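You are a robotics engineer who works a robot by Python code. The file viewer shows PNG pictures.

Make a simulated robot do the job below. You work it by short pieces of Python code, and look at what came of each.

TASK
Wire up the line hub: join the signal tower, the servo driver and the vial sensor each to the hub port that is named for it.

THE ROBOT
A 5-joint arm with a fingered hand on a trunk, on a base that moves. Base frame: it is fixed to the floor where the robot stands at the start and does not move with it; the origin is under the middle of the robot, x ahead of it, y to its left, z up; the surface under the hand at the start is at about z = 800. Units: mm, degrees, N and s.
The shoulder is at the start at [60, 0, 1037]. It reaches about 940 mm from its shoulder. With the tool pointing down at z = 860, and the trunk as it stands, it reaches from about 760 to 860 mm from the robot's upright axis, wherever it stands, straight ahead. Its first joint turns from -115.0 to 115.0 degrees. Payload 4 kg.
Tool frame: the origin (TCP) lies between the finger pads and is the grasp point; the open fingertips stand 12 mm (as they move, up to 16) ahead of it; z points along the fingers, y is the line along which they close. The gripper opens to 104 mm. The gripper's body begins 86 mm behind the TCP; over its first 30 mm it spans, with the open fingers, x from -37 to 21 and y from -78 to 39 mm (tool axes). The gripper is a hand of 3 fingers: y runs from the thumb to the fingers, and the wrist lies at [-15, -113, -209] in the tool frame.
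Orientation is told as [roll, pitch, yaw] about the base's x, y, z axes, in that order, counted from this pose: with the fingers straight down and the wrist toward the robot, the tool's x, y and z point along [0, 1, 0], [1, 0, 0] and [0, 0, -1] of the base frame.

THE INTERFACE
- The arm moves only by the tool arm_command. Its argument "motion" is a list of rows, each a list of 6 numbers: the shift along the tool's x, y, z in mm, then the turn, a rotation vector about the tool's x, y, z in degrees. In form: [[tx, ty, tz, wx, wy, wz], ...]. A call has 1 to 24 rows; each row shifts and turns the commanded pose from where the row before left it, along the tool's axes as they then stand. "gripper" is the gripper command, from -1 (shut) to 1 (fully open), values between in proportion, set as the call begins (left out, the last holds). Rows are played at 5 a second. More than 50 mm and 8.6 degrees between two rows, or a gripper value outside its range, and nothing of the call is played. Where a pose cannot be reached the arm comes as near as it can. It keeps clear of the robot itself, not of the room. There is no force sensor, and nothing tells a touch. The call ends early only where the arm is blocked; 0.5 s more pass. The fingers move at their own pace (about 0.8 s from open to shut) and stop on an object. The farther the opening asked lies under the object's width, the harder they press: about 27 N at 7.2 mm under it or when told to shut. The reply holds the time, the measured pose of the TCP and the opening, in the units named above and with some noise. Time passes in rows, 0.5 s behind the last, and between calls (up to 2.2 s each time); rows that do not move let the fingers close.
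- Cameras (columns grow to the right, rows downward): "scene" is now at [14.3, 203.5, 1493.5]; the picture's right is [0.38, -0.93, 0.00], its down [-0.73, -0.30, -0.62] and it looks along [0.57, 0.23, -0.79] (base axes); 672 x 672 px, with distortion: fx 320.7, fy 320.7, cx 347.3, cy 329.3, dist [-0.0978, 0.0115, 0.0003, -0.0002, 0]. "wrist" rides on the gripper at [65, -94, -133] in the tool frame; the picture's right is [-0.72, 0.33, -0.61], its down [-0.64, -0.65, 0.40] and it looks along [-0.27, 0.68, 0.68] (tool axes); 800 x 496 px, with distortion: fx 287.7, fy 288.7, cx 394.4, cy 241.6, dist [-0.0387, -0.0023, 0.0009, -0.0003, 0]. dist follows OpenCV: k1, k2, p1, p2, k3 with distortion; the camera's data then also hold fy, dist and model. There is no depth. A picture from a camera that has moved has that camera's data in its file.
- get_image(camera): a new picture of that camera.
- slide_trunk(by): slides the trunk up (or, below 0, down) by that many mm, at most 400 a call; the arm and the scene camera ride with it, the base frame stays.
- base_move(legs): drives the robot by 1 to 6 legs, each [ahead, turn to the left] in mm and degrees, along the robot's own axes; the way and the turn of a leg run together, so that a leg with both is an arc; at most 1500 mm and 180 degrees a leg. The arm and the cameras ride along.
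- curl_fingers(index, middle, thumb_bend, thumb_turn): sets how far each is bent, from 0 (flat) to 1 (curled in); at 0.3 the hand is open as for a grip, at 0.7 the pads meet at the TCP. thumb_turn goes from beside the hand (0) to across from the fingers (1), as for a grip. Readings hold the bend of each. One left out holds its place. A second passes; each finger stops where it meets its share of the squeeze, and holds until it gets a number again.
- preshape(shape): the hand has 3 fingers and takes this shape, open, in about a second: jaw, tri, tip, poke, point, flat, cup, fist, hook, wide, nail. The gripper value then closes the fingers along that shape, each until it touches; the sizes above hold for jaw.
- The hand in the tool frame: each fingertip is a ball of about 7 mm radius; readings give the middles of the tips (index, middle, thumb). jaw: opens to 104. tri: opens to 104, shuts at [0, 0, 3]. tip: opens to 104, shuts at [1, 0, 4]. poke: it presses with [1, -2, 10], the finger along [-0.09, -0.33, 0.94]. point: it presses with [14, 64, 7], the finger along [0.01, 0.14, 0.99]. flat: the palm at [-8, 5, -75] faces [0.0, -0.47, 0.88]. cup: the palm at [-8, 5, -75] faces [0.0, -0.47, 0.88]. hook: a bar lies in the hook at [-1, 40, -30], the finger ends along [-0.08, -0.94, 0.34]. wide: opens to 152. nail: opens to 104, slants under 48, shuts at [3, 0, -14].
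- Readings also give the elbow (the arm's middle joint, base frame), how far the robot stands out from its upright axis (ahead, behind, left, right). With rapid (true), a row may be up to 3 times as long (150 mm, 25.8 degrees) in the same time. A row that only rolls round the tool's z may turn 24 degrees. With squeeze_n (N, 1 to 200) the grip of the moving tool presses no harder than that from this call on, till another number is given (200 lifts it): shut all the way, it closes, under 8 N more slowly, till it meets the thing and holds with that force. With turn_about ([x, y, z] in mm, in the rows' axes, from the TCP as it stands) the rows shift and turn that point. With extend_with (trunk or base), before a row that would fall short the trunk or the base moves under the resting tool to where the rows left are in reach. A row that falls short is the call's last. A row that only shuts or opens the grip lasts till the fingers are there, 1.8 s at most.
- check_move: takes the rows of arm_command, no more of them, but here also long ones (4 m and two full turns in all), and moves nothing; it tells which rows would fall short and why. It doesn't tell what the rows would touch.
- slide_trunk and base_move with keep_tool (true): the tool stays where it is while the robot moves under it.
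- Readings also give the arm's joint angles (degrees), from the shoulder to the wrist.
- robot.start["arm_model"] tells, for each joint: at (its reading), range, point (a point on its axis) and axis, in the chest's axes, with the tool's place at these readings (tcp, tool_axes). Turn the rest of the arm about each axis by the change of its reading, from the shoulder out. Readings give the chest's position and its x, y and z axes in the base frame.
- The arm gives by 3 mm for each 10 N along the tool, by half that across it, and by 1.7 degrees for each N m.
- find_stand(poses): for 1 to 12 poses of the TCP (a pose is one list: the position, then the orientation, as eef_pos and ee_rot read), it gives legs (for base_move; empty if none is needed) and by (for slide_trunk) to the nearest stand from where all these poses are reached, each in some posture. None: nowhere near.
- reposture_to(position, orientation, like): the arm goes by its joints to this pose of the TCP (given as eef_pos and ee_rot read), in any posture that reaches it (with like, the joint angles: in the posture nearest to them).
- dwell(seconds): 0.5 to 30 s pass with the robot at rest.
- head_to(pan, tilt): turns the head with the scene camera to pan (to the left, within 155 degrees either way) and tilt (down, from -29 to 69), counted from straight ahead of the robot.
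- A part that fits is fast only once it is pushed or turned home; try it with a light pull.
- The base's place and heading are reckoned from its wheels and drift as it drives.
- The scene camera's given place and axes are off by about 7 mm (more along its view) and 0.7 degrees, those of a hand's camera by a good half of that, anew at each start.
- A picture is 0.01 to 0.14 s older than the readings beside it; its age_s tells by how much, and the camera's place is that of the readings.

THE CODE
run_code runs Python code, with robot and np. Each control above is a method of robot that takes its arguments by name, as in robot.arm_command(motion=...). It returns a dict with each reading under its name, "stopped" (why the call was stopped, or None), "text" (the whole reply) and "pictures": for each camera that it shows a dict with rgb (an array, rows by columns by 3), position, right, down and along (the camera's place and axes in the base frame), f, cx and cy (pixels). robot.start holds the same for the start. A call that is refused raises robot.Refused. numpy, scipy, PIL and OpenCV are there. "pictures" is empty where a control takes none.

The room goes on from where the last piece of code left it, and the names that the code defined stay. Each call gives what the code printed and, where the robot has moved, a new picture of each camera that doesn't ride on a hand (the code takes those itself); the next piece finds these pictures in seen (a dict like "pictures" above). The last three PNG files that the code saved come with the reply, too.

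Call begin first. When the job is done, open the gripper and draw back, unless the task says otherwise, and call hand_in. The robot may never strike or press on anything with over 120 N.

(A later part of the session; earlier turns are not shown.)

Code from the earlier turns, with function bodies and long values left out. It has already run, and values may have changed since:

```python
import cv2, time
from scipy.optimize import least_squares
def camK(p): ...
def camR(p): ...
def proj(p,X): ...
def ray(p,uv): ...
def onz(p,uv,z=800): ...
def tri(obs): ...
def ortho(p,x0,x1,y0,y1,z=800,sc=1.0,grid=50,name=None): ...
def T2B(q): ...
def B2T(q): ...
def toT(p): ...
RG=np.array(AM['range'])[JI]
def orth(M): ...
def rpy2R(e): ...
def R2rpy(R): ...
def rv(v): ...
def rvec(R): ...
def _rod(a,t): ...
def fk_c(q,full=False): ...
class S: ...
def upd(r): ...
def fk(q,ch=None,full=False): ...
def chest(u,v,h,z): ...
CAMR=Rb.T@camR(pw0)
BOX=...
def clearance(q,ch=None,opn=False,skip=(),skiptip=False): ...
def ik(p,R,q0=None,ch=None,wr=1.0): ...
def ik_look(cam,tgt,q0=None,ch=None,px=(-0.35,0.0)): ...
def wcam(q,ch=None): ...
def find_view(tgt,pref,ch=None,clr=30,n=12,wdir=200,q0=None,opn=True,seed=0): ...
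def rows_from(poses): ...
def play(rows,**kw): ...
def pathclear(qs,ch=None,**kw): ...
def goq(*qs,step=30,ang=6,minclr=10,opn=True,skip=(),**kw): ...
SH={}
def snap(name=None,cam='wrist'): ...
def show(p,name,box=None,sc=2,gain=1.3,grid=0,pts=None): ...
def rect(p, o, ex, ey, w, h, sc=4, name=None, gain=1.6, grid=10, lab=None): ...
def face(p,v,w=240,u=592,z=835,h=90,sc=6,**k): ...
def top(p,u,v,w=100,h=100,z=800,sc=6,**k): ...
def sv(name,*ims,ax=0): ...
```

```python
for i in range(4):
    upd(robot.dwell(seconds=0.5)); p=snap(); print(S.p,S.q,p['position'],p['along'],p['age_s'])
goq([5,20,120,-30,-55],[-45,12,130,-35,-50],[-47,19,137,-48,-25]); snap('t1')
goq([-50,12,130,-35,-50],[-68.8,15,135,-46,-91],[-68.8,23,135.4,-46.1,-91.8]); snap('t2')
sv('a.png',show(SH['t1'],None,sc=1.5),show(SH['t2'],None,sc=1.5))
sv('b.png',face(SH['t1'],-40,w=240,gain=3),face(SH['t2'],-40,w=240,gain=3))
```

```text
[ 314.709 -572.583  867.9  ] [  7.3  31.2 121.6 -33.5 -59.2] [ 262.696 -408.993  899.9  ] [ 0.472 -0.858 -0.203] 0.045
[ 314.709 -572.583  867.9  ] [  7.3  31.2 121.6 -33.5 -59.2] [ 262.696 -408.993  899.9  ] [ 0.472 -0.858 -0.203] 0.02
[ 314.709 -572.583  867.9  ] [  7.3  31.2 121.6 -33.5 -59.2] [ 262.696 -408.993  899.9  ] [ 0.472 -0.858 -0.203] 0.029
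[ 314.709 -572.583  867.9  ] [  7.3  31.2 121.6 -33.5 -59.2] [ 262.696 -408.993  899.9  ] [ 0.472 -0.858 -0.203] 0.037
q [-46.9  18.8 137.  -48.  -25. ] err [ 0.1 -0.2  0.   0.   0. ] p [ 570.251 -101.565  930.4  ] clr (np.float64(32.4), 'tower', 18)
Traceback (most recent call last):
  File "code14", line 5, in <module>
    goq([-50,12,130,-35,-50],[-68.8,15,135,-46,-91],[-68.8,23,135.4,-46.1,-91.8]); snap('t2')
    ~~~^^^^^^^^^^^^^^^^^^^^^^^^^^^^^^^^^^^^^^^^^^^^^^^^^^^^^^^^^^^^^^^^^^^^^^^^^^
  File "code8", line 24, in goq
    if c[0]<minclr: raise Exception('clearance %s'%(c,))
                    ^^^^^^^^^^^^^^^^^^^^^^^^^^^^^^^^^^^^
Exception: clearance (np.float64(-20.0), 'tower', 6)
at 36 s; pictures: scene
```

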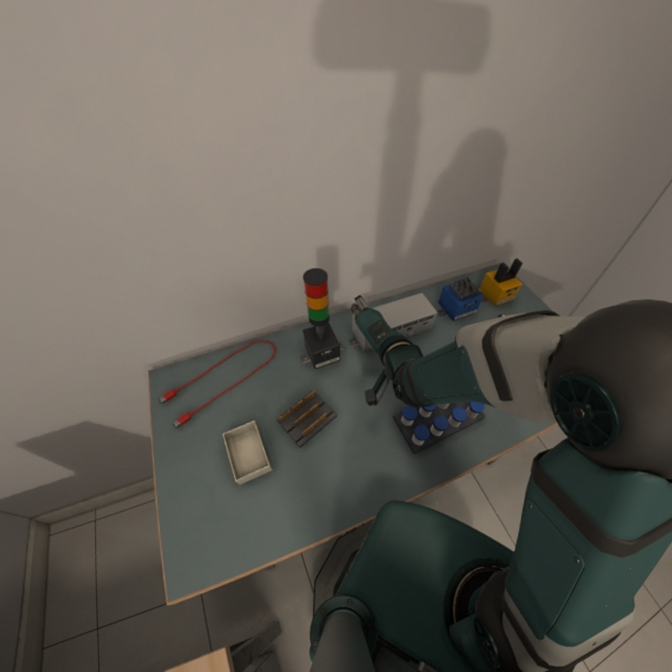

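```python
def plan(qb,qa=None,clr=25,opn=True,skip=(),tries=400):
    qa=S.q.copy() if qa is None else qa; qb=np.array(qb,float)
    clr=min(clr,clearance(qa,opn=opn,skip=skip)[0]-2,clearance(qb,opn=opn,skip=skip)[0]-2)
    if pathclear([qa,qb],opn=opn,skip=skip)[0]>=clr: return [qb]
    rng=np.random.default_rng(1)
    for k in range(tries):
        sc=0.3+k/100
        d=rng.normal(size=5)*[5,10,10,15,15]*sc+np.array([0,-10,0,10,0])*sc
        v=[np.clip(qa+(qb-qa)*t+d,RG[:,0]+3,RG[:,1]-3) for t in (0.2,0.8)]
        if any(fk(x)[0][0]<300 and fk(x)[0][2]<1100 and np.linalg.norm(fk(x)[0][:2]-S.cp[:2])<420 for x in v): continue
        if pathclear([qa]+v+[qb],opn=opn,skip=skip)[0]>=clr: return v+[qb]
    raise Exception('no path')
def go(qb,**kw):
    return goq(*plan(qb,opn=kw.get('opn',True),skip=kw.get('skip',())),**kw)
go([-68.8,23,135.4,-46.1,-91.8]); snap('t2')
go([-91.7,76,20.5,43.7,-76.5]); snap('r1')
sv('a.png',show(SH['t1'],None,sc=1.5),show(SH['t2'],None,sc=1.5))
sv('b.png',face(SH['t1'],-40,w=240,gain=3),face(SH['t2'],-40,w=240,gain=3))
show(SH['r1'],'c.png');
```

```text
q [-68.8  23.  135.2 -45.9 -92. ] err [ 0.   0.  -0.2  0.2 -0.2] p [571.038  69.487 917.3  ] clr (np.float64(25.6), 'tower', 18)
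q [-91.6  77.2  18.1  44.9 -76.2] err [ 0.1  1.2 -2.4  1.2  0.3] p [700.027 450.842 884.6  ] clr (np.float64(31.9), 'table', 15)
at 45 s; pictures: scene, a.png, b.png, c.png
```

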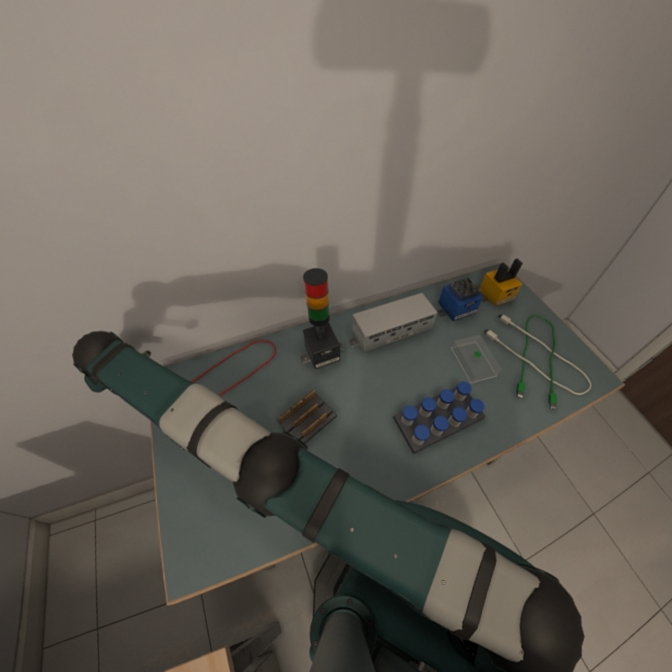

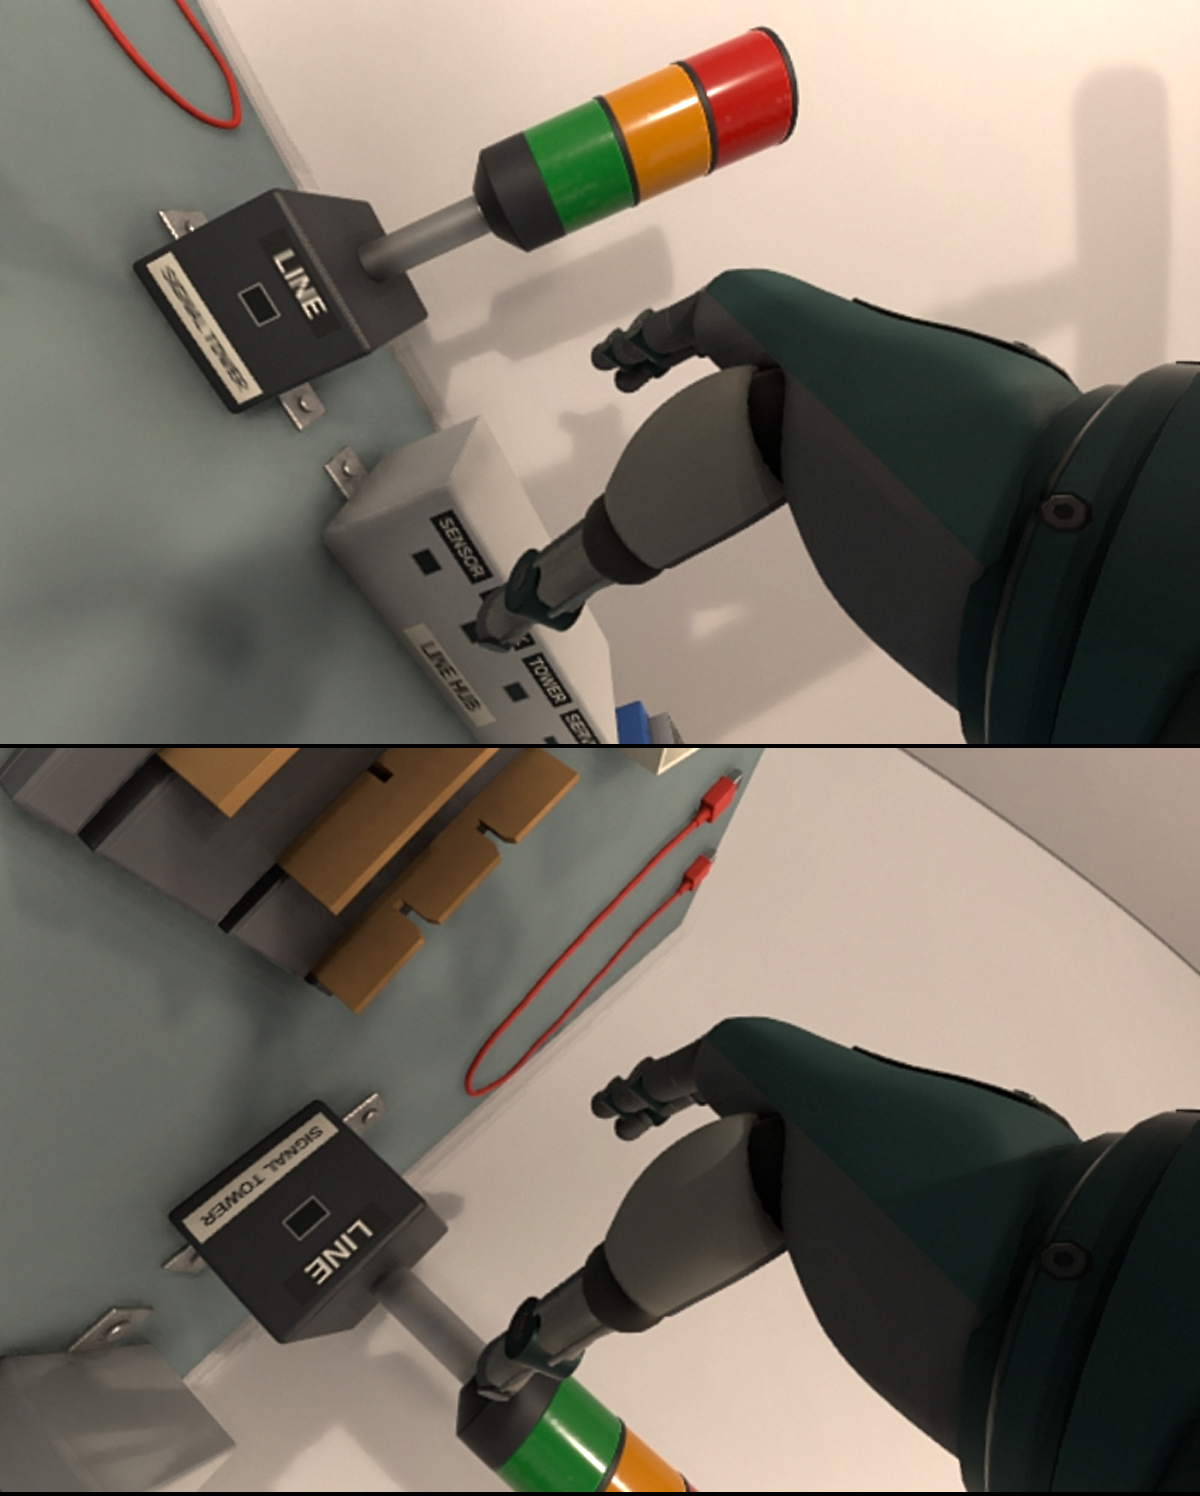

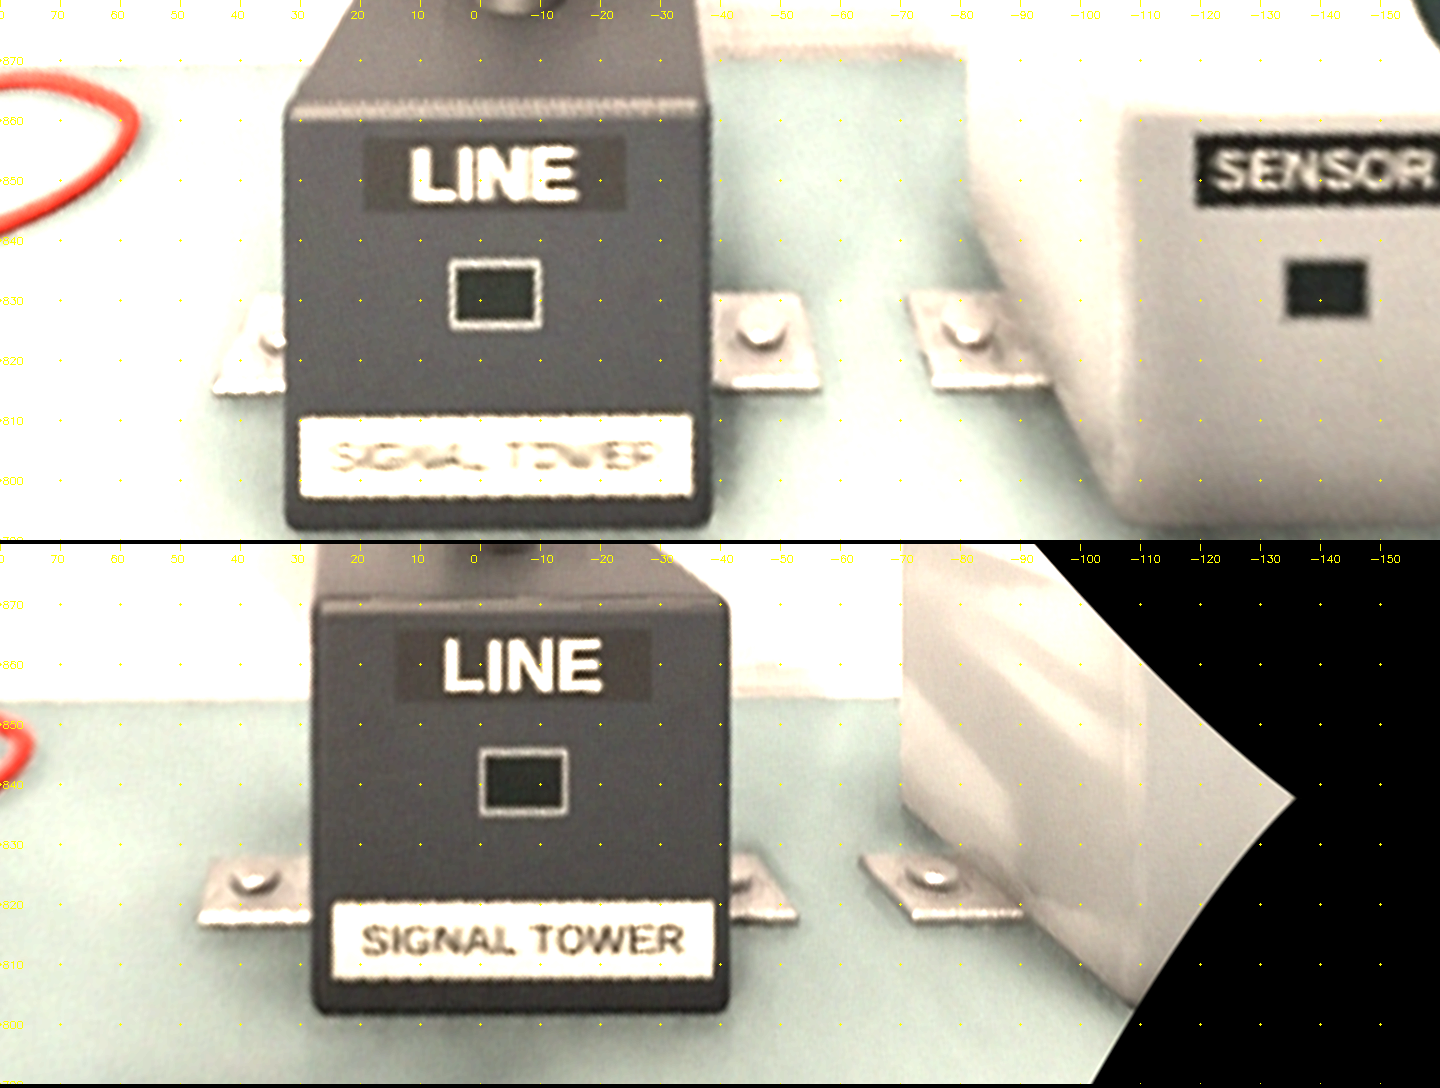

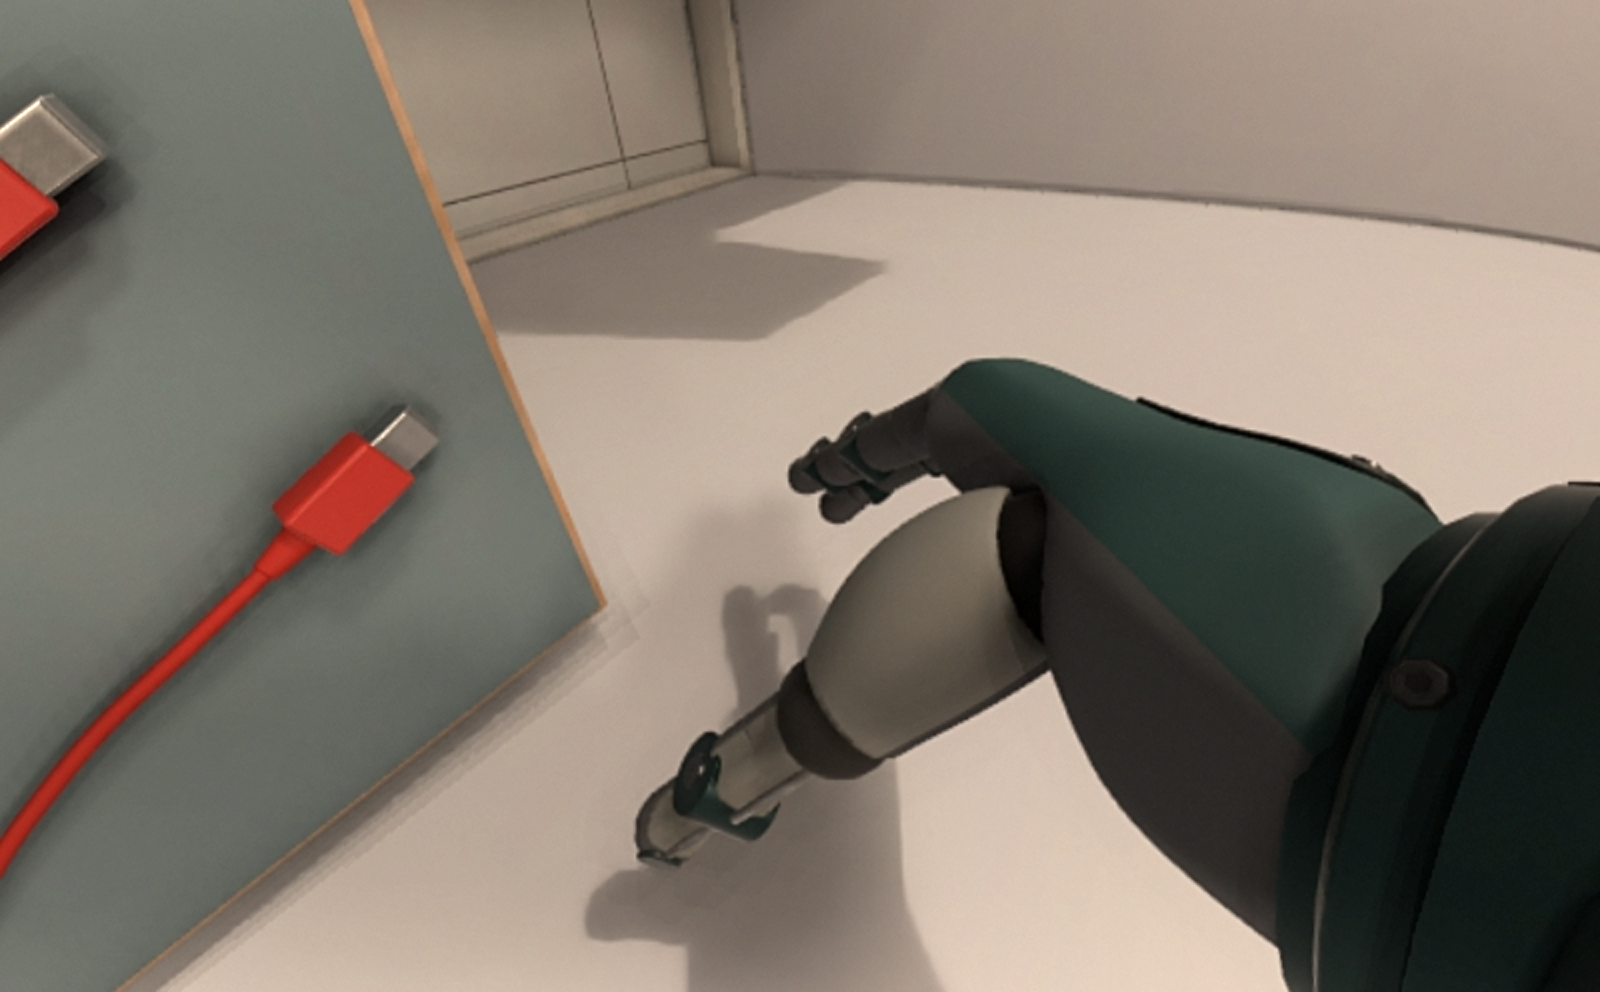

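```python
go([-30,12,125,-20,-30])
ims=[]
for sh in ('tip','nail'):
    r=upd(robot.preshape(shape=sh)); print(sh,r['bend'],r['fingertips'],r['finger_gap'])
    row=[]
    for g in (-0.3,-0.5,-0.7,-1):
        r=upd(robot.arm_command(motion=[[0]*6]*4,gripper=g)); print(g,r['bend'],r['fingertips'],r['finger_gap'])
        p=snap(sh+str(g)); row.append(show(p,None,(320,190,480,390),sc=2.5,gain=2))
    ims.append(np.hstack(row))
sv('a.png',*ims)
```

```text
q [-30.   12.  125.  -20.2 -29.9] err [ 0.   0.   0.  -0.2  0.1] p [ 559.808 -270.679  986.6  ] clr (np.float64(31.8), 'wall', 16)
tip [0.31, 0.9, 0.3, 0.97] [[-0.2, 58.2, 2.0], [-9.1, -2.8, -42.4], [0.3, -58.8, 2.9]] 97.7
-0.3 [0.56, 0.93, 0.55, 1.0] [[0.3, 25.5, 4.3], [-9.2, -2.9, -47.0], [0.2, -27.1, 3.2]] 37.7
-0.5 [0.59, 0.93, 0.61, 1.0] [[-0.4, 20.1, 3.8], [-9.2, -2.9, -47.0], [0.3, -20.7, 3.1]] 24.1
-0.7 [0.63, 0.93, 0.64, 1.0] [[-0.5, 15.2, 4.5], [-9.1, -3.7, -47.5], [-0.7, -15.6, 2.6]] 14.9
-1 [0.71, 0.98, 0.71, 1.0] [[2.0, 1.6, 3.4], [-9.5, -2.6, -53.9], [-4.7, -4.5, 2.7]] 0.2
nail [0.33, 0.93, 0.34, 0.99] [[-0.6, 53.0, 4.6], [-8.6, -4.1, -47.0], [-1.1, -53.9, 2.9]] 94.1
-0.3 [0.67, 0.93, 0.45, 1.0] [[1.4, 24.5, -14.0], [-8.6, -4.1, -47.0], [0.9, -26.4, -16.4]] 37.2
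-0.5 [0.71, 0.93, 0.5, 1.0] [[2.5, 20.4, -12.9], [-8.6, -4.1, -47.0], [2.4, -20.5, -15.1]] 24.5
-0.7 [0.73, 0.93, 0.5, 1.0] [[4.1, 15.0, -13.7], [-8.6, -4.1, -47.0], [2.5, -16.7, -15.6]] 15.8
-1 [0.77, 0.96, 0.51, 1.0] [[3.8, 3.2, -13.4], [-9.5, -4.4, -51.8], [2.7, -7.0, -14.5]] 0.0
at 75 s; pictures: scene, a.png
```

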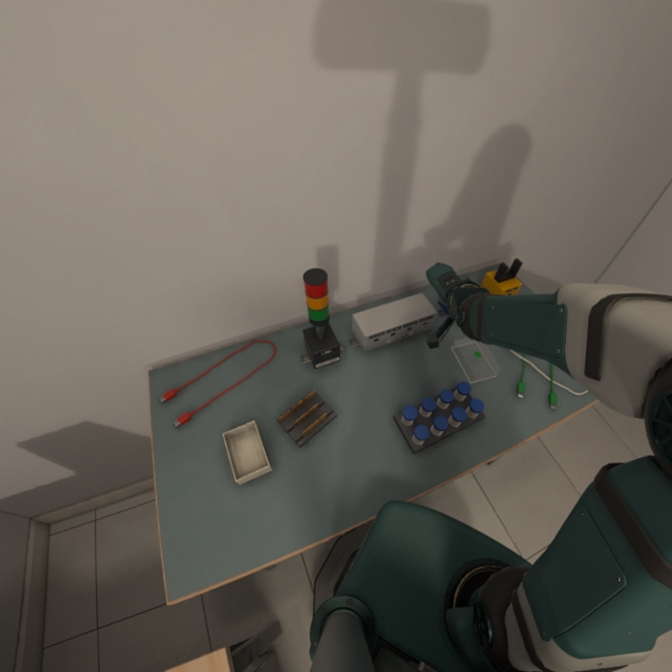

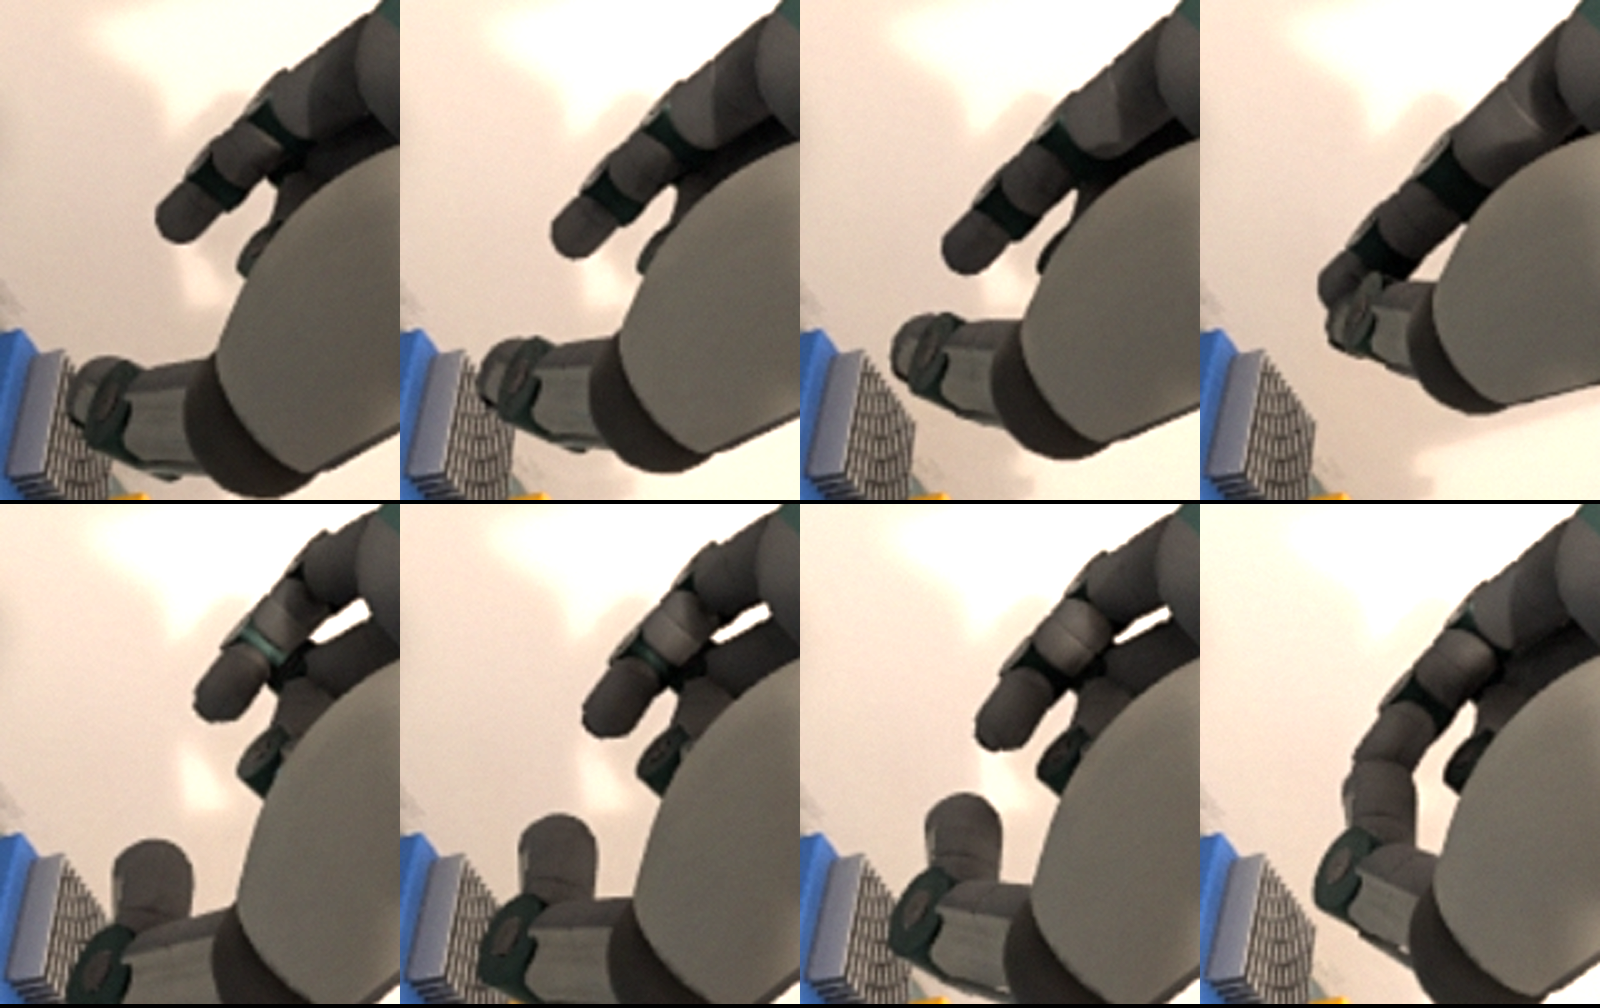

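```python
upd(robot.preshape(shape='tip')); upd(robot.arm_command(motion=[[0]*6]*4,gripper=-0.7))
MASK=np.zeros((496,800),np.uint8)
cv2.fillPoly(MASK,[np.array([(345,335),(368,285),(420,215),(470,170),(520,170),(720,235),(800,232),(800,496),(630,496),(540,390),(440,385),(370,375)])],1)
def visible(c,X,m=8):
    uv=proj(c,X); ok=(uv[:,0]>m)&(uv[:,0]<800-m)&(uv[:,1]>m)&(uv[:,1]<496-m)
    ii=np.clip(uv,0,[799,495]).astype(int); return ok&(MASK[ii[:,1],ii[:,0]]==0)
FP=np.array([[587,v,845] for v in (-140,-188,-236,-286)])
rng=np.random.default_rng(3); cand=[]
for k in range(60000):
    q=np.array([rng.uniform(-60,-5),rng.uniform(5,50),rng.uniform(80,144),rng.uniform(-90,40),rng.uniform(-140,70)])
    p,R=fk(q)
    if not(830<p[2]<1020 and 380<p[0]<660): continue
    c=wcam(q); d=FP.mean(0)-c['position']; D=np.linalg.norm(d)
    if D>260 or d[0]/D<0.55 or visible(c,FP,25).sum()<4: continue
    if clearance(q)[0]<28: continue
    cand.append((q,c['position'],R))
print(len(cand))
sel=[cand[0]]
for k in range(13):
    dd=[min(np.linalg.norm(c[1]-s_[1])+2*np.linalg.norm(rvec(c[2].T@s_[2])) for s_ in sel) for c in cand]
    sel.append(cand[int(np.argmax(dd))])
sel.sort(key=lambda c:c[0][4])
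for c in sel: print(c[0],c[1],clearance(c[0]))
```

```text
409
[ -48.096   24.846  134.379  -56.819 -138.52 ] [ 431.176 -159.309  963.336] (np.float64(43.8), 'tower', 6)
[ -22.961   33.193  126.868  -59.953 -135.561] [ 379.539 -332.936  930.914] (np.float64(34.9), 'servo', 4)
[ -36.07    36.443  124.881  -65.711 -117.154] [ 448.204 -235.517  897.41 ] (np.float64(28.1), 'hub', 7)
[ -40.285   20.745  108.26    27.035 -112.143] [ 439.998 -194.677 1053.63 ] (np.float64(52.6), 'hub', 5)
[ -29.872   20.569  135.355  -34.628 -105.75 ] [ 348.76  -232.523  934.571] (np.float64(45.3), 'clear', 4)
[-41.85   36.273 123.719 -63.953 -82.763] [ 476.89  -150.236  876.244] (np.float64(38.0), 'vials', 'fore')
[-36.758  21.094 119.563 -17.189 -81.569] [ 441.385 -180.008  978.367] (np.float64(61.6), 'hub', 4)
[-45.594  19.293 141.131 -51.414 -73.737] [376.418 -94.596 917.824] (np.float64(34.7), 'vials', 13)
[-31.142  14.328 120.402   4.013 -45.156] [ 411.706 -155.652 1026.866] (np.float64(76.0), 'hub', 4)
[-36.559  23.312 121.334 -38.131 -40.978] [ 484.218 -132.468  973.247] (np.float64(87.1), 'hub', 1)
[-22.829  19.962 142.781 -49.772 -19.972] [ 363.307 -157.976  936.354] (np.float64(29.1), 'clear', 0)
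[-22.606  21.573 117.741  -2.961   0.517] [ 466.829 -202.097 1021.73 ] (np.float64(41.3), 'clear', 0)
[-31.852  29.518 141.575 -82.098  15.157] [408.642 -96.911 963.821] (np.float64(39.0), 'vials', 'fore')
[-31.808  27.202 134.749 -32.827  67.91 ] [ 460.431 -147.721  999.708] (np.float64(34.4), 'table', 5)
at 79 s; pictures: scene
```

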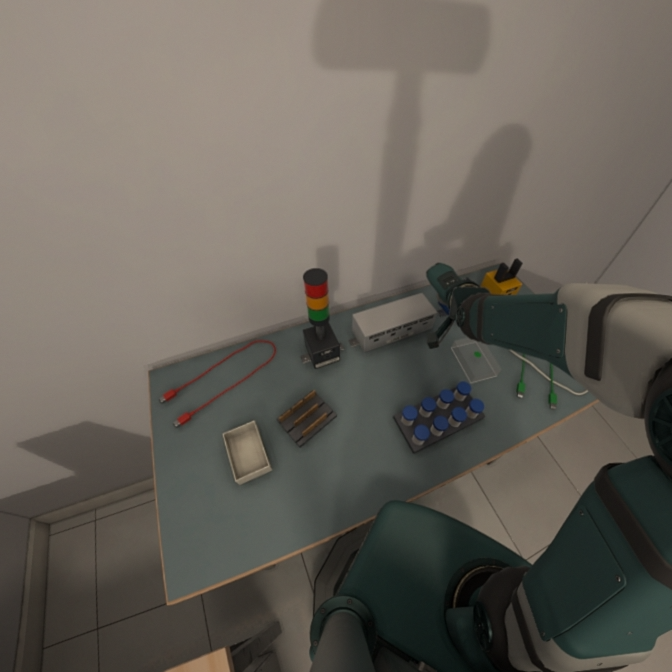

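```python
BOX['wall']=([745,-1600,0],[900,1500,2500])
for n in ('hub','servo','sensor','towerb'):
    BOX[n][0][0]=583
BOX['hub'][0][1]=-316; BOX['towerb'][0][1]=-41; BOX['sensor'][0][1]=-608
for i,c in enumerate(sel):
    try:
        go(c[0],opn=False); upd(robot.dwell(seconds=0.6)); snap('c%d'%i)
    except Exception as e: print(i,e)
ks=[k for k in SH if k[0]=='c']
ims=[face(SH[k],-212,w=220,u=586,h=80,sc=2.3,lab=k,grid=20) for k in ks]
while len(ims)%3: ims.append(ims[0]*0)
sv('a.png',*[np.hstack(ims[i:i+3]) for i in range(0,len(ims),3)])
```

```text
q [ -48.1   25.   134.4  -56.8 -138.8] err [-0.004  0.154  0.021  0.019 -0.28 ] p [ 601.771 -127.702  974.2  ] clr (np.float64(43.8), 'tower', 6)
q [ -22.9   33.   127.   -60.  -135.5] err [ 0.061 -0.193  0.132 -0.047  0.061] p [ 545.68  -379.581  954.7  ] clr (np.float64(32.8), 'servo', 4)
q [ -36.    36.6  124.8  -65.8 -116.9] err [ 0.07   0.157 -0.081 -0.089  0.254] p [ 615.463 -262.672  943.1  ] clr (np.float64(27.6), 'hub', 7)
q [ -40.4   20.8  108.1   27.2 -112.1] err [-0.115  0.055 -0.16   0.165  0.043] p [ 565.165 -201.051  931.3  ] clr (np.float64(27.6), 'hub', 7)
q [ -29.9   20.5  135.1  -34.3 -106. ] err [-0.028 -0.069 -0.255  0.328 -0.25 ] p [ 513.264 -289.469  907.2  ] clr (np.float64(27.2), 'hub', 4)
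q [-41.8  36.2 123.8 -64.  -82.7] err [ 0.05  -0.073  0.081 -0.047  0.063] p [ 638.534 -197.136  924.6  ] clr (np.float64(36.4), 'vials', 13)
q [-36.8  21.  119.9 -17.4 -81.6] err [-0.042 -0.094  0.337 -0.211 -0.031] p [ 600.078 -240.7    943.   ] clr (np.float64(38.2), 'vials', 'fore')
q [-45.5  19.1 141.2 -51.1 -73.6] err [ 0.094 -0.193  0.069  0.314  0.137] p [ 543.78  -140.888  922.7  ] clr (np.float64(34.7), 'vials', 13)
q [-31.2  14.1 120.6   4.  -45. ] err [-0.058 -0.228  0.198 -0.013  0.156] p [ 522.526 -253.971  934.1  ] clr (np.float64(35.0), 'vials', 13)
q [-36.6  23.5 121.3 -38.3 -40.9] err [-0.041  0.188 -0.034 -0.169  0.078] p [ 629.05  -230.037  963.4  ] clr (np.float64(64.7), 'hub', 0)
q [-22.9  19.6 143.1 -49.9 -20.3] err [-0.071 -0.362  0.319 -0.128 -0.328] p [ 465.422 -291.89   890.   ] clr (np.float64(29.1), 'clear', 0)
q [-22.5  21.7 117.3  -2.5   0.9] err [ 0.106  0.127 -0.441  0.461  0.383] p [ 527.772 -314.249  900.4  ] clr (np.float64(30.2), 'vials', 1)
q [-32.   29.7 141.6 -82.2  15.2] err [-0.148  0.182  0.025 -0.102  0.043] p [ 537.992 -211.599  943.3  ] clr (np.float64(30.2), 'hub', 0)
q [-31.6  27.2 134.8 -33.1  67.7] err [ 0.208 -0.002  0.051 -0.273 -0.21 ] p [ 532.488 -196.805  848.8  ] clr (np.float64(28.0), 'hub', 4)
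at 118 s; pictures: scene, a.png
```

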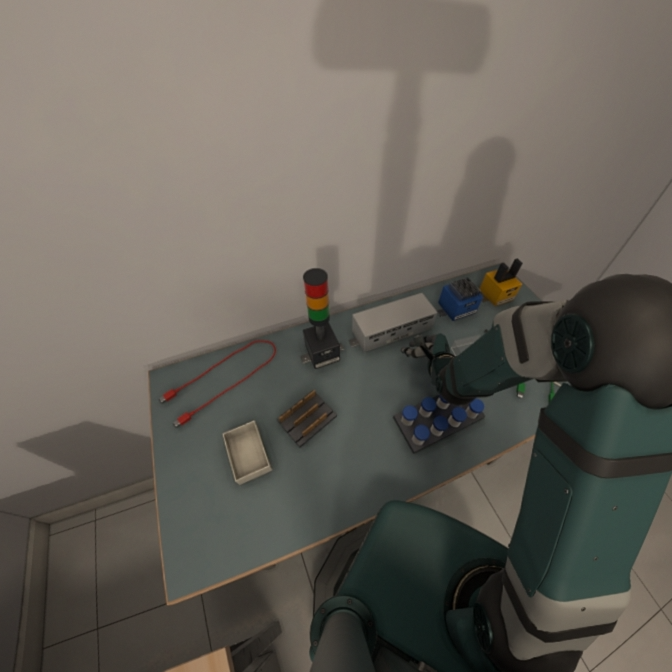

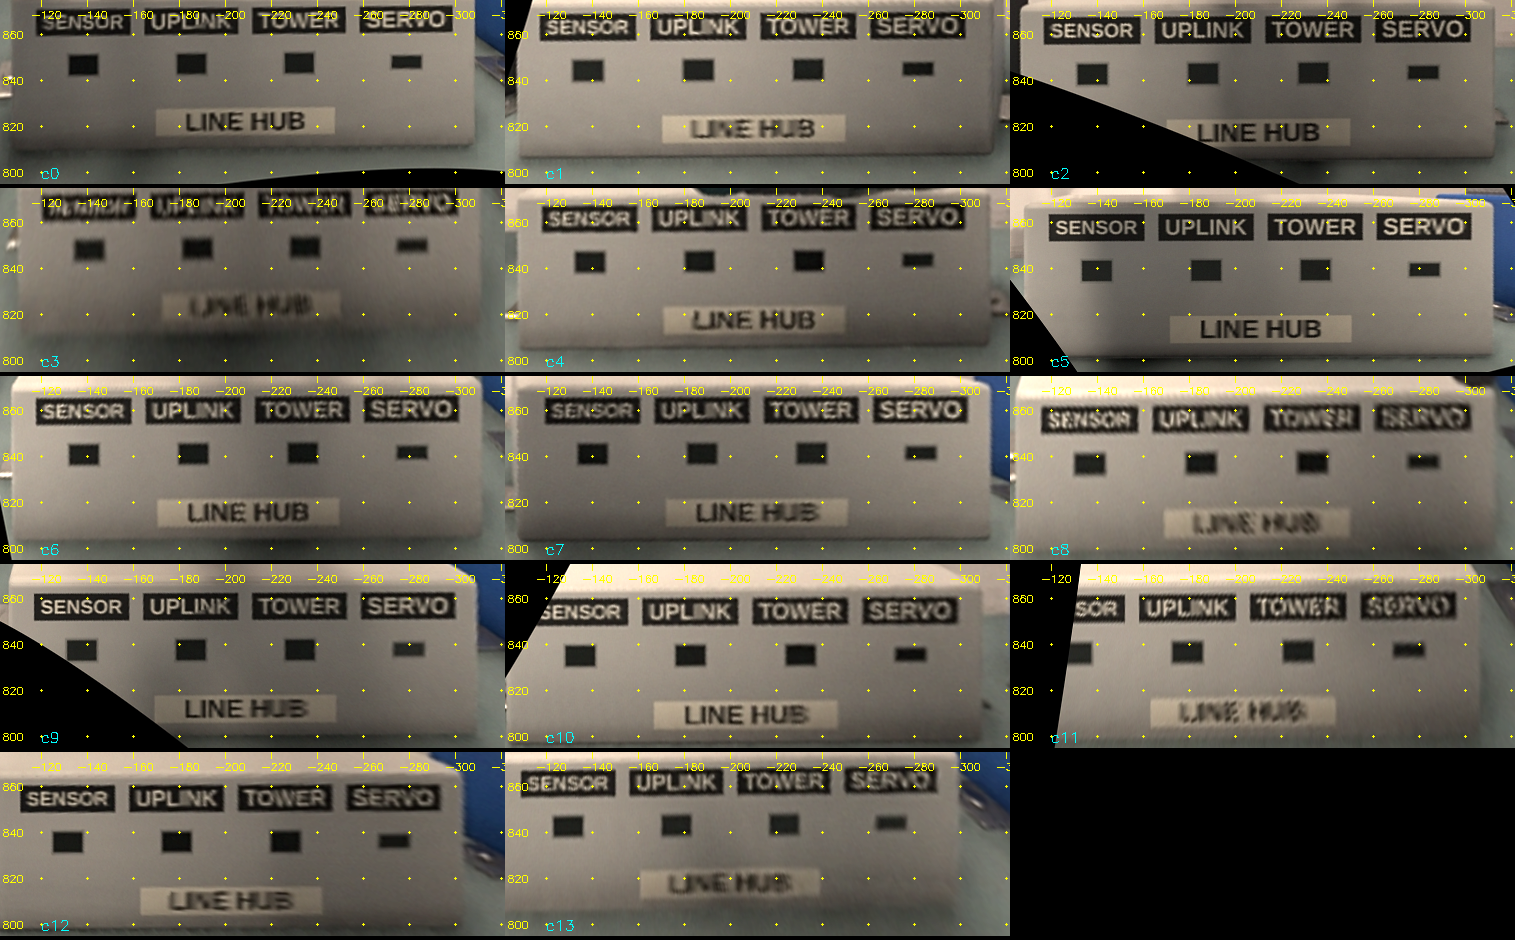

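```python
from scipy.ndimage import map_coordinates, gaussian_filter1d
def sample(p,X,ch=None):
    uv=proj(p,X.reshape(-1,3)); key='_g' if ch is None else '_c%s'%(ch,)
    if key not in p: p[key]=p['rgb'].astype(float).mean(2) if ch is None else p['rgb'].astype(float)@np.array(ch,float)
    g=map_coordinates(p[key],[uv[:,1],uv[:,0]],order=1,cval=np.nan)
    return g.reshape(X.shape[:-1])
def fitrect(p,u,v,z,w,h,pol,rng_=2.0,it=2):
    # pol=+1: dark inside. returns v,z,w,h or None
    for _ in range(it):
        t=np.arange(-rng_-1,rng_+1.01,0.1); res=[]
        for ax,sg in ((1,1),(1,-1),(2,1),(2,-1)):
            L=(h if ax==1 else w); a=np.linspace(-L*0.32,L*0.32,15)
            X=np.zeros((len(t),len(a),3)); X[...,0]=u; X[...,1]=v; X[...,2]=z
            X[...,ax]+=sg*((w if ax==1 else h)/2+t[:,None]); X[...,3-ax]+=a[None]
            g=sample(p,X).mean(1)
            if np.isnan(g).any(): return None
            d=gaussian_filter1d(g,3,order=1,mode='nearest')*pol; i=10+np.argmax(d[10:-10])
            if d[i]<0.25: return None
            lo=i;hi=i
            while lo>0 and d[lo-1]>0.5*d[i]: lo-=1
            while hi<len(d)-1 and d[hi+1]>0.5*d[i]: hi+=1
            ww=d[lo:hi+1]-0.5*d[i]; res.append((t[lo:hi+1]@ww)/ww.sum())
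        v+=(res[0]-res[1])/2; z+=(res[2]-res[3])/2; w+=res[0]+res[1]; h+=res[2]+res[3]; rng_=1.2
    return v,z,w,h
# hub layout relative to its middle at port height: (dv,dz,w,h,pol)
HUBR=[(72,0,13.3,9.2,1),(24,0,13.3,9.2,1),(-24,0,13.3,9.2,1),(-72,0,13.6,5.8,1)]+[(d,19,42,11.6,1) for d in (72,24,-24,-72)]+[(0,-26,79,12,-1)]
def coarse(p,u,v,z,RS,sr=14):
    sc=2;W=int(max(abs(r[0])+r[2]/2 for r in RS)*2+12);H=76
    tpl=np.zeros((H*sc,W*sc),np.float32)
    for dv,dz,w,h,pol in RS:
        tpl[int((H/2-dz-h/2)*sc):int((H/2-dz+h/2)*sc),int((W/2-dv-w/2)*sc):int((W/2-dv+w/2)*sc)]=-pol*(1 if pol>0 else .3)
    im=rect(p,[u,v,z],[0,-1,0],[0,0,1],W+2*sr,H+2*sr,sc,grid=0,gain=1).astype(np.float32).mean(2)
    ok=im>1; bl=cv2.GaussianBlur(im*ok,(0,0),12)/np.maximum(cv2.GaussianBlur(ok.astype(np.float32),(0,0),12),1e-3); im=((im-bl)/(bl+10)*ok).astype(np.float32)
    tpl-=cv2.GaussianBlur(tpl,(0,0),12)
    m=cv2.matchTemplate(im,tpl,cv2.TM_CCORR); j,i=np.unravel_index(m.argmax(),m.shape)
    return v-(i/sc-sr),z-(j/sc-sr)
OBS={}
for k in ks+['h1','h2']:
    p=SH[k]; v,z=coarse(p,586,-208,840,HUBR); o=[]
    for j,(dv,dz,w,h,pol) in enumerate(HUBR):
        f=fitrect(p,586,v+dv,z+dz,w,h,pol,rng_=2.2 if j>3 else 2.5)
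        if f and abs(f[2]-w)<0.06*w+1 and abs(f[3]-h)<1.6: o.append((j,proj(p,[586,f[0],f[1]])[0],f))
    OBS[k]=o; print(k,v,z,[(j,np.round(f[2:],1).tolist()) for j,_,f in o])
```

```text
c0 -209.0 847.0 [(0, [12.7, 8.9]), (1, [12.7, 8.8]), (2, [12.6, 8.8]), (3, [13.0, 5.6]), (4, [41.1, 11.4]), (5, [40.7, 11.5]), (6, [40.7, 11.4]), (8, [77.8, 11.7])]
c1 -210.0 844.5 [(0, [13.4, 9.1]), (1, [13.3, 9.2]), (2, [13.1, 9.0]), (3, [13.3, 5.7]), (4, [41.8, 11.7]), (5, [41.7, 11.6]), (6, [41.5, 11.6]), (7, [41.3, 11.5]), (8, [79.6, 11.9])]
c2 -210.0 843.0 [(0, [13.2, 9.0]), (1, [13.1, 9.0]), (2, [13.1, 9.1]), (3, [13.3, 5.7]), (4, [42.1, 11.8]), (5, [41.9, 11.8]), (6, [41.6, 11.7]), (7, [41.4, 11.7])]
c3 -211.5 848.5 [(0, [13.1, 8.8]), (1, [13.1, 8.8]), (2, [13.0, 8.8]), (3, [13.3, 5.5]), (4, [40.8, 11.5]), (5, [40.7, 11.7]), (6, [40.5, 11.7]), (7, [40.2, 11.8])]
c4 -210.5 843.0 [(0, [13.2, 9.2]), (1, [12.9, 9.0]), (2, [12.9, 8.9]), (3, [13.2, 5.6]), (4, [41.4, 11.5]), (5, [41.3, 11.5]), (6, [41.1, 11.5]), (7, [41.0, 11.6]), (8, [78.8, 12.2])]
c5 -211.0 839.0 [(0, [13.1, 9.0]), (1, [13.0, 9.0]), (2, [12.9, 9.0]), (3, [13.1, 5.7]), (4, [41.5, 11.8]), (5, [41.4, 11.7]), (6, [41.3, 11.7]), (7, [41.2, 11.7]), (8, [79.0, 11.8])]
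c6 -210.0 841.0 [(0, [13.0, 9.0]), (1, [13.0, 9.0]), (2, [13.0, 9.0]), (3, [13.2, 5.7]), (4, [41.5, 11.7]), (5, [41.3, 11.5]), (6, [41.2, 11.5]), (7, [41.1, 11.5]), (8, [79.0, 12.1])]
c7 -211.5 841.0 [(0, [13.0, 9.0]), (1, [13.0, 9.0]), (2, [13.2, 9.2]), (3, [13.5, 5.8]), (4, [41.3, 11.6]), (5, [41.2, 11.5]), (6, [41.2, 11.5]), (7, [41.1, 11.5]), (8, [79.0, 12.0])]
c8 -209.5 837.0 [(0, [13.5, 9.3]), (1, [13.4, 9.2]), (2, [13.4, 9.1]), (3, [13.6, 5.8]), (4, [42.1, 11.7]), (5, [42.0, 11.8]), (6, [42.0, 11.9]), (7, [41.9, 12.2])]
c9 -209.0 837.5 [(1, [13.0, 9.0]), (2, [12.9, 9.0]), (3, [13.7, 6.0]), (4, [41.4, 11.7]), (5, [41.3, 11.7]), (6, [41.1, 11.6]), (7, [41.0, 11.6])]
c10 -206.5 835.0 [(0, [13.1, 9.1]), (1, [13.0, 9.1]), (2, [13.0, 9.0]), (3, [13.4, 5.8]), (5, [41.7, 11.7]), (6, [41.5, 11.6]), (7, [41.3, 11.7]), (8, [79.9, 12.2])]
c11 -203.5 837.0 [(1, [13.4, 9.3]), (2, [13.4, 9.2]), (3, [13.7, 5.8]), (5, [42.0, 11.6]), (6, [41.8, 11.8]), (7, [41.5, 12.0]), (8, [80.6, 13.3])]
c12 -203.0 835.5 [(0, [12.9, 9.0]), (1, [12.8, 8.9]), (2, [13.0, 9.2]), (3, [13.3, 5.8]), (4, [41.2, 11.6]), (5, [41.1, 11.6]), (6, [40.9, 11.5]), (7, [40.7, 11.6]), (8, [79.0, 12.0])]
c13 -200.5 843.0 [(0, [12.9, 8.9]), (1, [12.8, 9.0]), (2, [12.8, 9.0]), (3, [13.3, 5.8]), (4, [41.1, 11.4]), (5, [40.8, 11.4]), (6, [40.4, 11.4]), (7, [40.1, 11.6]), (8, [78.2, 13.2])]
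h1 -211.0 839.5 [(1, [13.0, 8.9]), (2, [13.0, 9.0]), (3, [13.2, 5.7]), (5, [41.5, 11.7]), (6, [41.4, 11.7]), (7, [41.3, 11.7]), (8, [79.4, 11.9])]
h2 -211.0 841.5 [(1, [13.1, 9.0]), (2, [13.1, 9.0]), (3, [13.2, 5.6]), (5, [41.5, 11.7]), (6, [41.4, 11.7]), (7, [41.2, 11.7])]
at 118 s; pictures: none, as the robot has not moved
```

```python
CP0=np.array([65,-94,-133.]); CR0=orth(np.mean([SH[k]['tR'].T@camR(SH[k]) for k in ks],0))
CP0=np.mean([SH[k]['tR'].T@(SH[k]['position']-SH[k]['tp']) for k in ks],0); print(CP0)
def toolpose(p,src):
    if src=='eef': return p['tp'],p['tR']
    if src=='fk': return fk(p['q'],p['ch'])
    if src=='cam':
        R=camR(p)@CR0.T; return p['position']-R@CP0,R
    a=[toolpose(p,s_) for s_ in src]; return np.mean([x[0] for x in a],0),orth(np.mean([x[1] for x in a],0))
def mk(p,pos,R):
    c={k:v for k,v in p.items()}; c['position']=pos; c['right'],c['down'],c['along']=R.T; return c
def ba(src,keys,free=False):
    def f(x):
        cp=CP0+x[:3];cr=CR0@rv(x[3:6]); Rh=rv([0,0,x[9]]); out=[]
        for n,k in enumerate(keys):
            p=SH[k];tp,tR=toolpose(p,src)
            if free: d=x[13+6*n:19+6*n]; tp=tp+d[:3]; tR=rv(d[3:])@tR
            c=mk(p,tp+tR@cp,tR@cr)
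            X=np.array([[0,HUBR[j][0]*x[10],{0:0,19:x[11],-26:x[12]}[HUBR[j][1]]] for j,_,_ in OBS[k]])@Rh.T+x[6:9]
            out.append((proj(c,X)-np.array([o[1] for o in OBS[k]])).ravel()/0.15)
            if free: out.append(np.r_[d[:3]/0.4,d[3:]/0.07])
        return np.concatenate(out)
    x0=np.r_[np.zeros(6),586,-208,840,0,1,19,-26,np.zeros(6*len(keys) if free else 0)]
    o=least_squares(f,x0,loss='soft_l1',f_scale=2); return o
for src in ('eef','cam','fk',('eef','cam'),('eef','cam','fk')):
    o=ba(src,ks); print(src,o.x,np.sqrt(np.mean(o.fun**2))*.15)
o=ba(('eef','cam'),ks,True); print(o.x[:13],np.sqrt(np.mean(o.fun**2))); print(o.x[13:].reshape(-1,6)); print(np.sqrt(np.diag(np.linalg.inv(o.jac.T@o.jac)))[:13])
```

```text
[  64.466  -94.062 -132.535]
eef [   0.047    5.259   -3.264   -0.04    -0.186    0.02   589.306 -205.724  840.191    0.159    1.004   19.009  -25.945] 0.8839024663449038
cam [  -0.555    4.915   -0.955    0.322    0.033    0.185  590.093 -205.963  840.521    0.514    0.998   19.007  -25.86 ] 0.9385047669204958
fk [  -0.098    4.611   -2.14     0.289   -0.051    0.243  589.855 -205.247  839.734    0.359    1.      18.992  -25.852] 0.7149011435268346
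('eef', 'cam') [  -0.337    5.339   -2.143    0.101   -0.139    0.071  589.878 -205.962  840.168    0.324    1.      19.037  -25.966] 0.4571051086371548
('eef', 'cam', 'fk') [  -0.373    5.078   -2.107    0.185   -0.123    0.136  589.834 -205.749  840.057    0.332    1.      19.032  -25.887] 0.40127645128822864
[  -0.51     4.755   -1.853    0.219   -0.034    0.207  589.614 -205.808  840.552    0.327    0.999   18.994  -25.902] 0.4813199599933774
[[ 0.466 -0.401  0.072  0.055 -0.025  0.003]
 [ 0.17  -0.077 -0.437 -0.03   0.005 -0.057]
 [ 0.469  0.28  -0.151 -0.006 -0.017 -0.014]
 [ 0.339 -0.556 -0.255  0.007 -0.027 -0.019]
 [-0.228 -0.057  0.244 -0.036 -0.006  0.024]
 [-0.076  0.379  0.323  0.005 -0.002 -0.008]
 [-0.377 -0.399 -0.297  0.007  0.003  0.002]
 [-0.135  0.308 -0.141 -0.019  0.011  0.013]
 [ 0.247 -0.118  0.372 -0.014 -0.032  0.009]
 [-0.508  0.394  0.348 -0.052 -0.014  0.071]
 [-0.353  0.5    0.364  0.045 -0.02   0.036]
 [-0.522  0.039 -0.287  0.006  0.009 -0.006]
 [ 0.031 -0.403  0.065  0.006 -0.021 -0.014]
 [ 0.472  0.071 -0.201  0.026  0.002  0.007]]
[0.233 0.283 0.318 0.048 0.043 0.029 0.376 0.17  0.29  0.048 0.002 0.037 0.057]
at 118 s; pictures: none, as the robot has not moved
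```

```python
CAMP=CP0+np.array([-0.47,4.85,-1.9]); CAMR=CR0@rv([0.21,-0.05,0.19])
def recal(p):
    if 'raw' not in p: p['raw']=dict(position=p['position'],right=p['right'],down=p['down'],along=p['along'])
    q=dict(p); q.update(p['raw'])
    tp,tR=toolpose(q,('eef','cam','fk')); p['P']=tp;p['Rt']=tR
    p['position']=tp+tR@CAMP; p['right'],p['down'],p['along']=(tR@CAMR).T; return p
for k in SH: recal(SH[k])
def snap(name=None,cam='wrist',wait=0.5):
    if wait: upd(robot.dwell(seconds=wait))
    g=robot.get_image(camera=cam); p=toT(g['pictures'][cam]); p['tp']=S.p.copy();p['tR']=S.R.copy();p['q']=S.q.copy();p['ch']=(S.cp.copy(),S.cR.copy()); p['tips']=np.array(S.r['fingertips'])
    if cam=='wrist': recal(p)
    if name: SH[name]=p
    return p
def around(p,X,r=45,sc=6,**k):
    c=proj(p,X)[0]; return show(p,None,(c[0]-r,c[1]-r,c[0]+r,c[1]+r),sc=sc,grid=k.pop('grid',10),**k)
sv('a.png',around(SH['d1'],[532,-520,806],r=42),around(SH['d2'],[532,-520,806],r=42),around(SH['g1'],[532,-520,806],r=42),ax=1)
sv('b.png',around(SH['g1'],[278,-458,806],r=62),around(SH['g2'],[278,-458,806],r=100,sc=4),ax=1)
sv('c.png',around(SH['r1'],[655,395,806],r=55),around(SH['d2'],[503,-445,806],r=62),ax=1)
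```

```text
at 118 s; pictures: a.png, b.png, c.png
```

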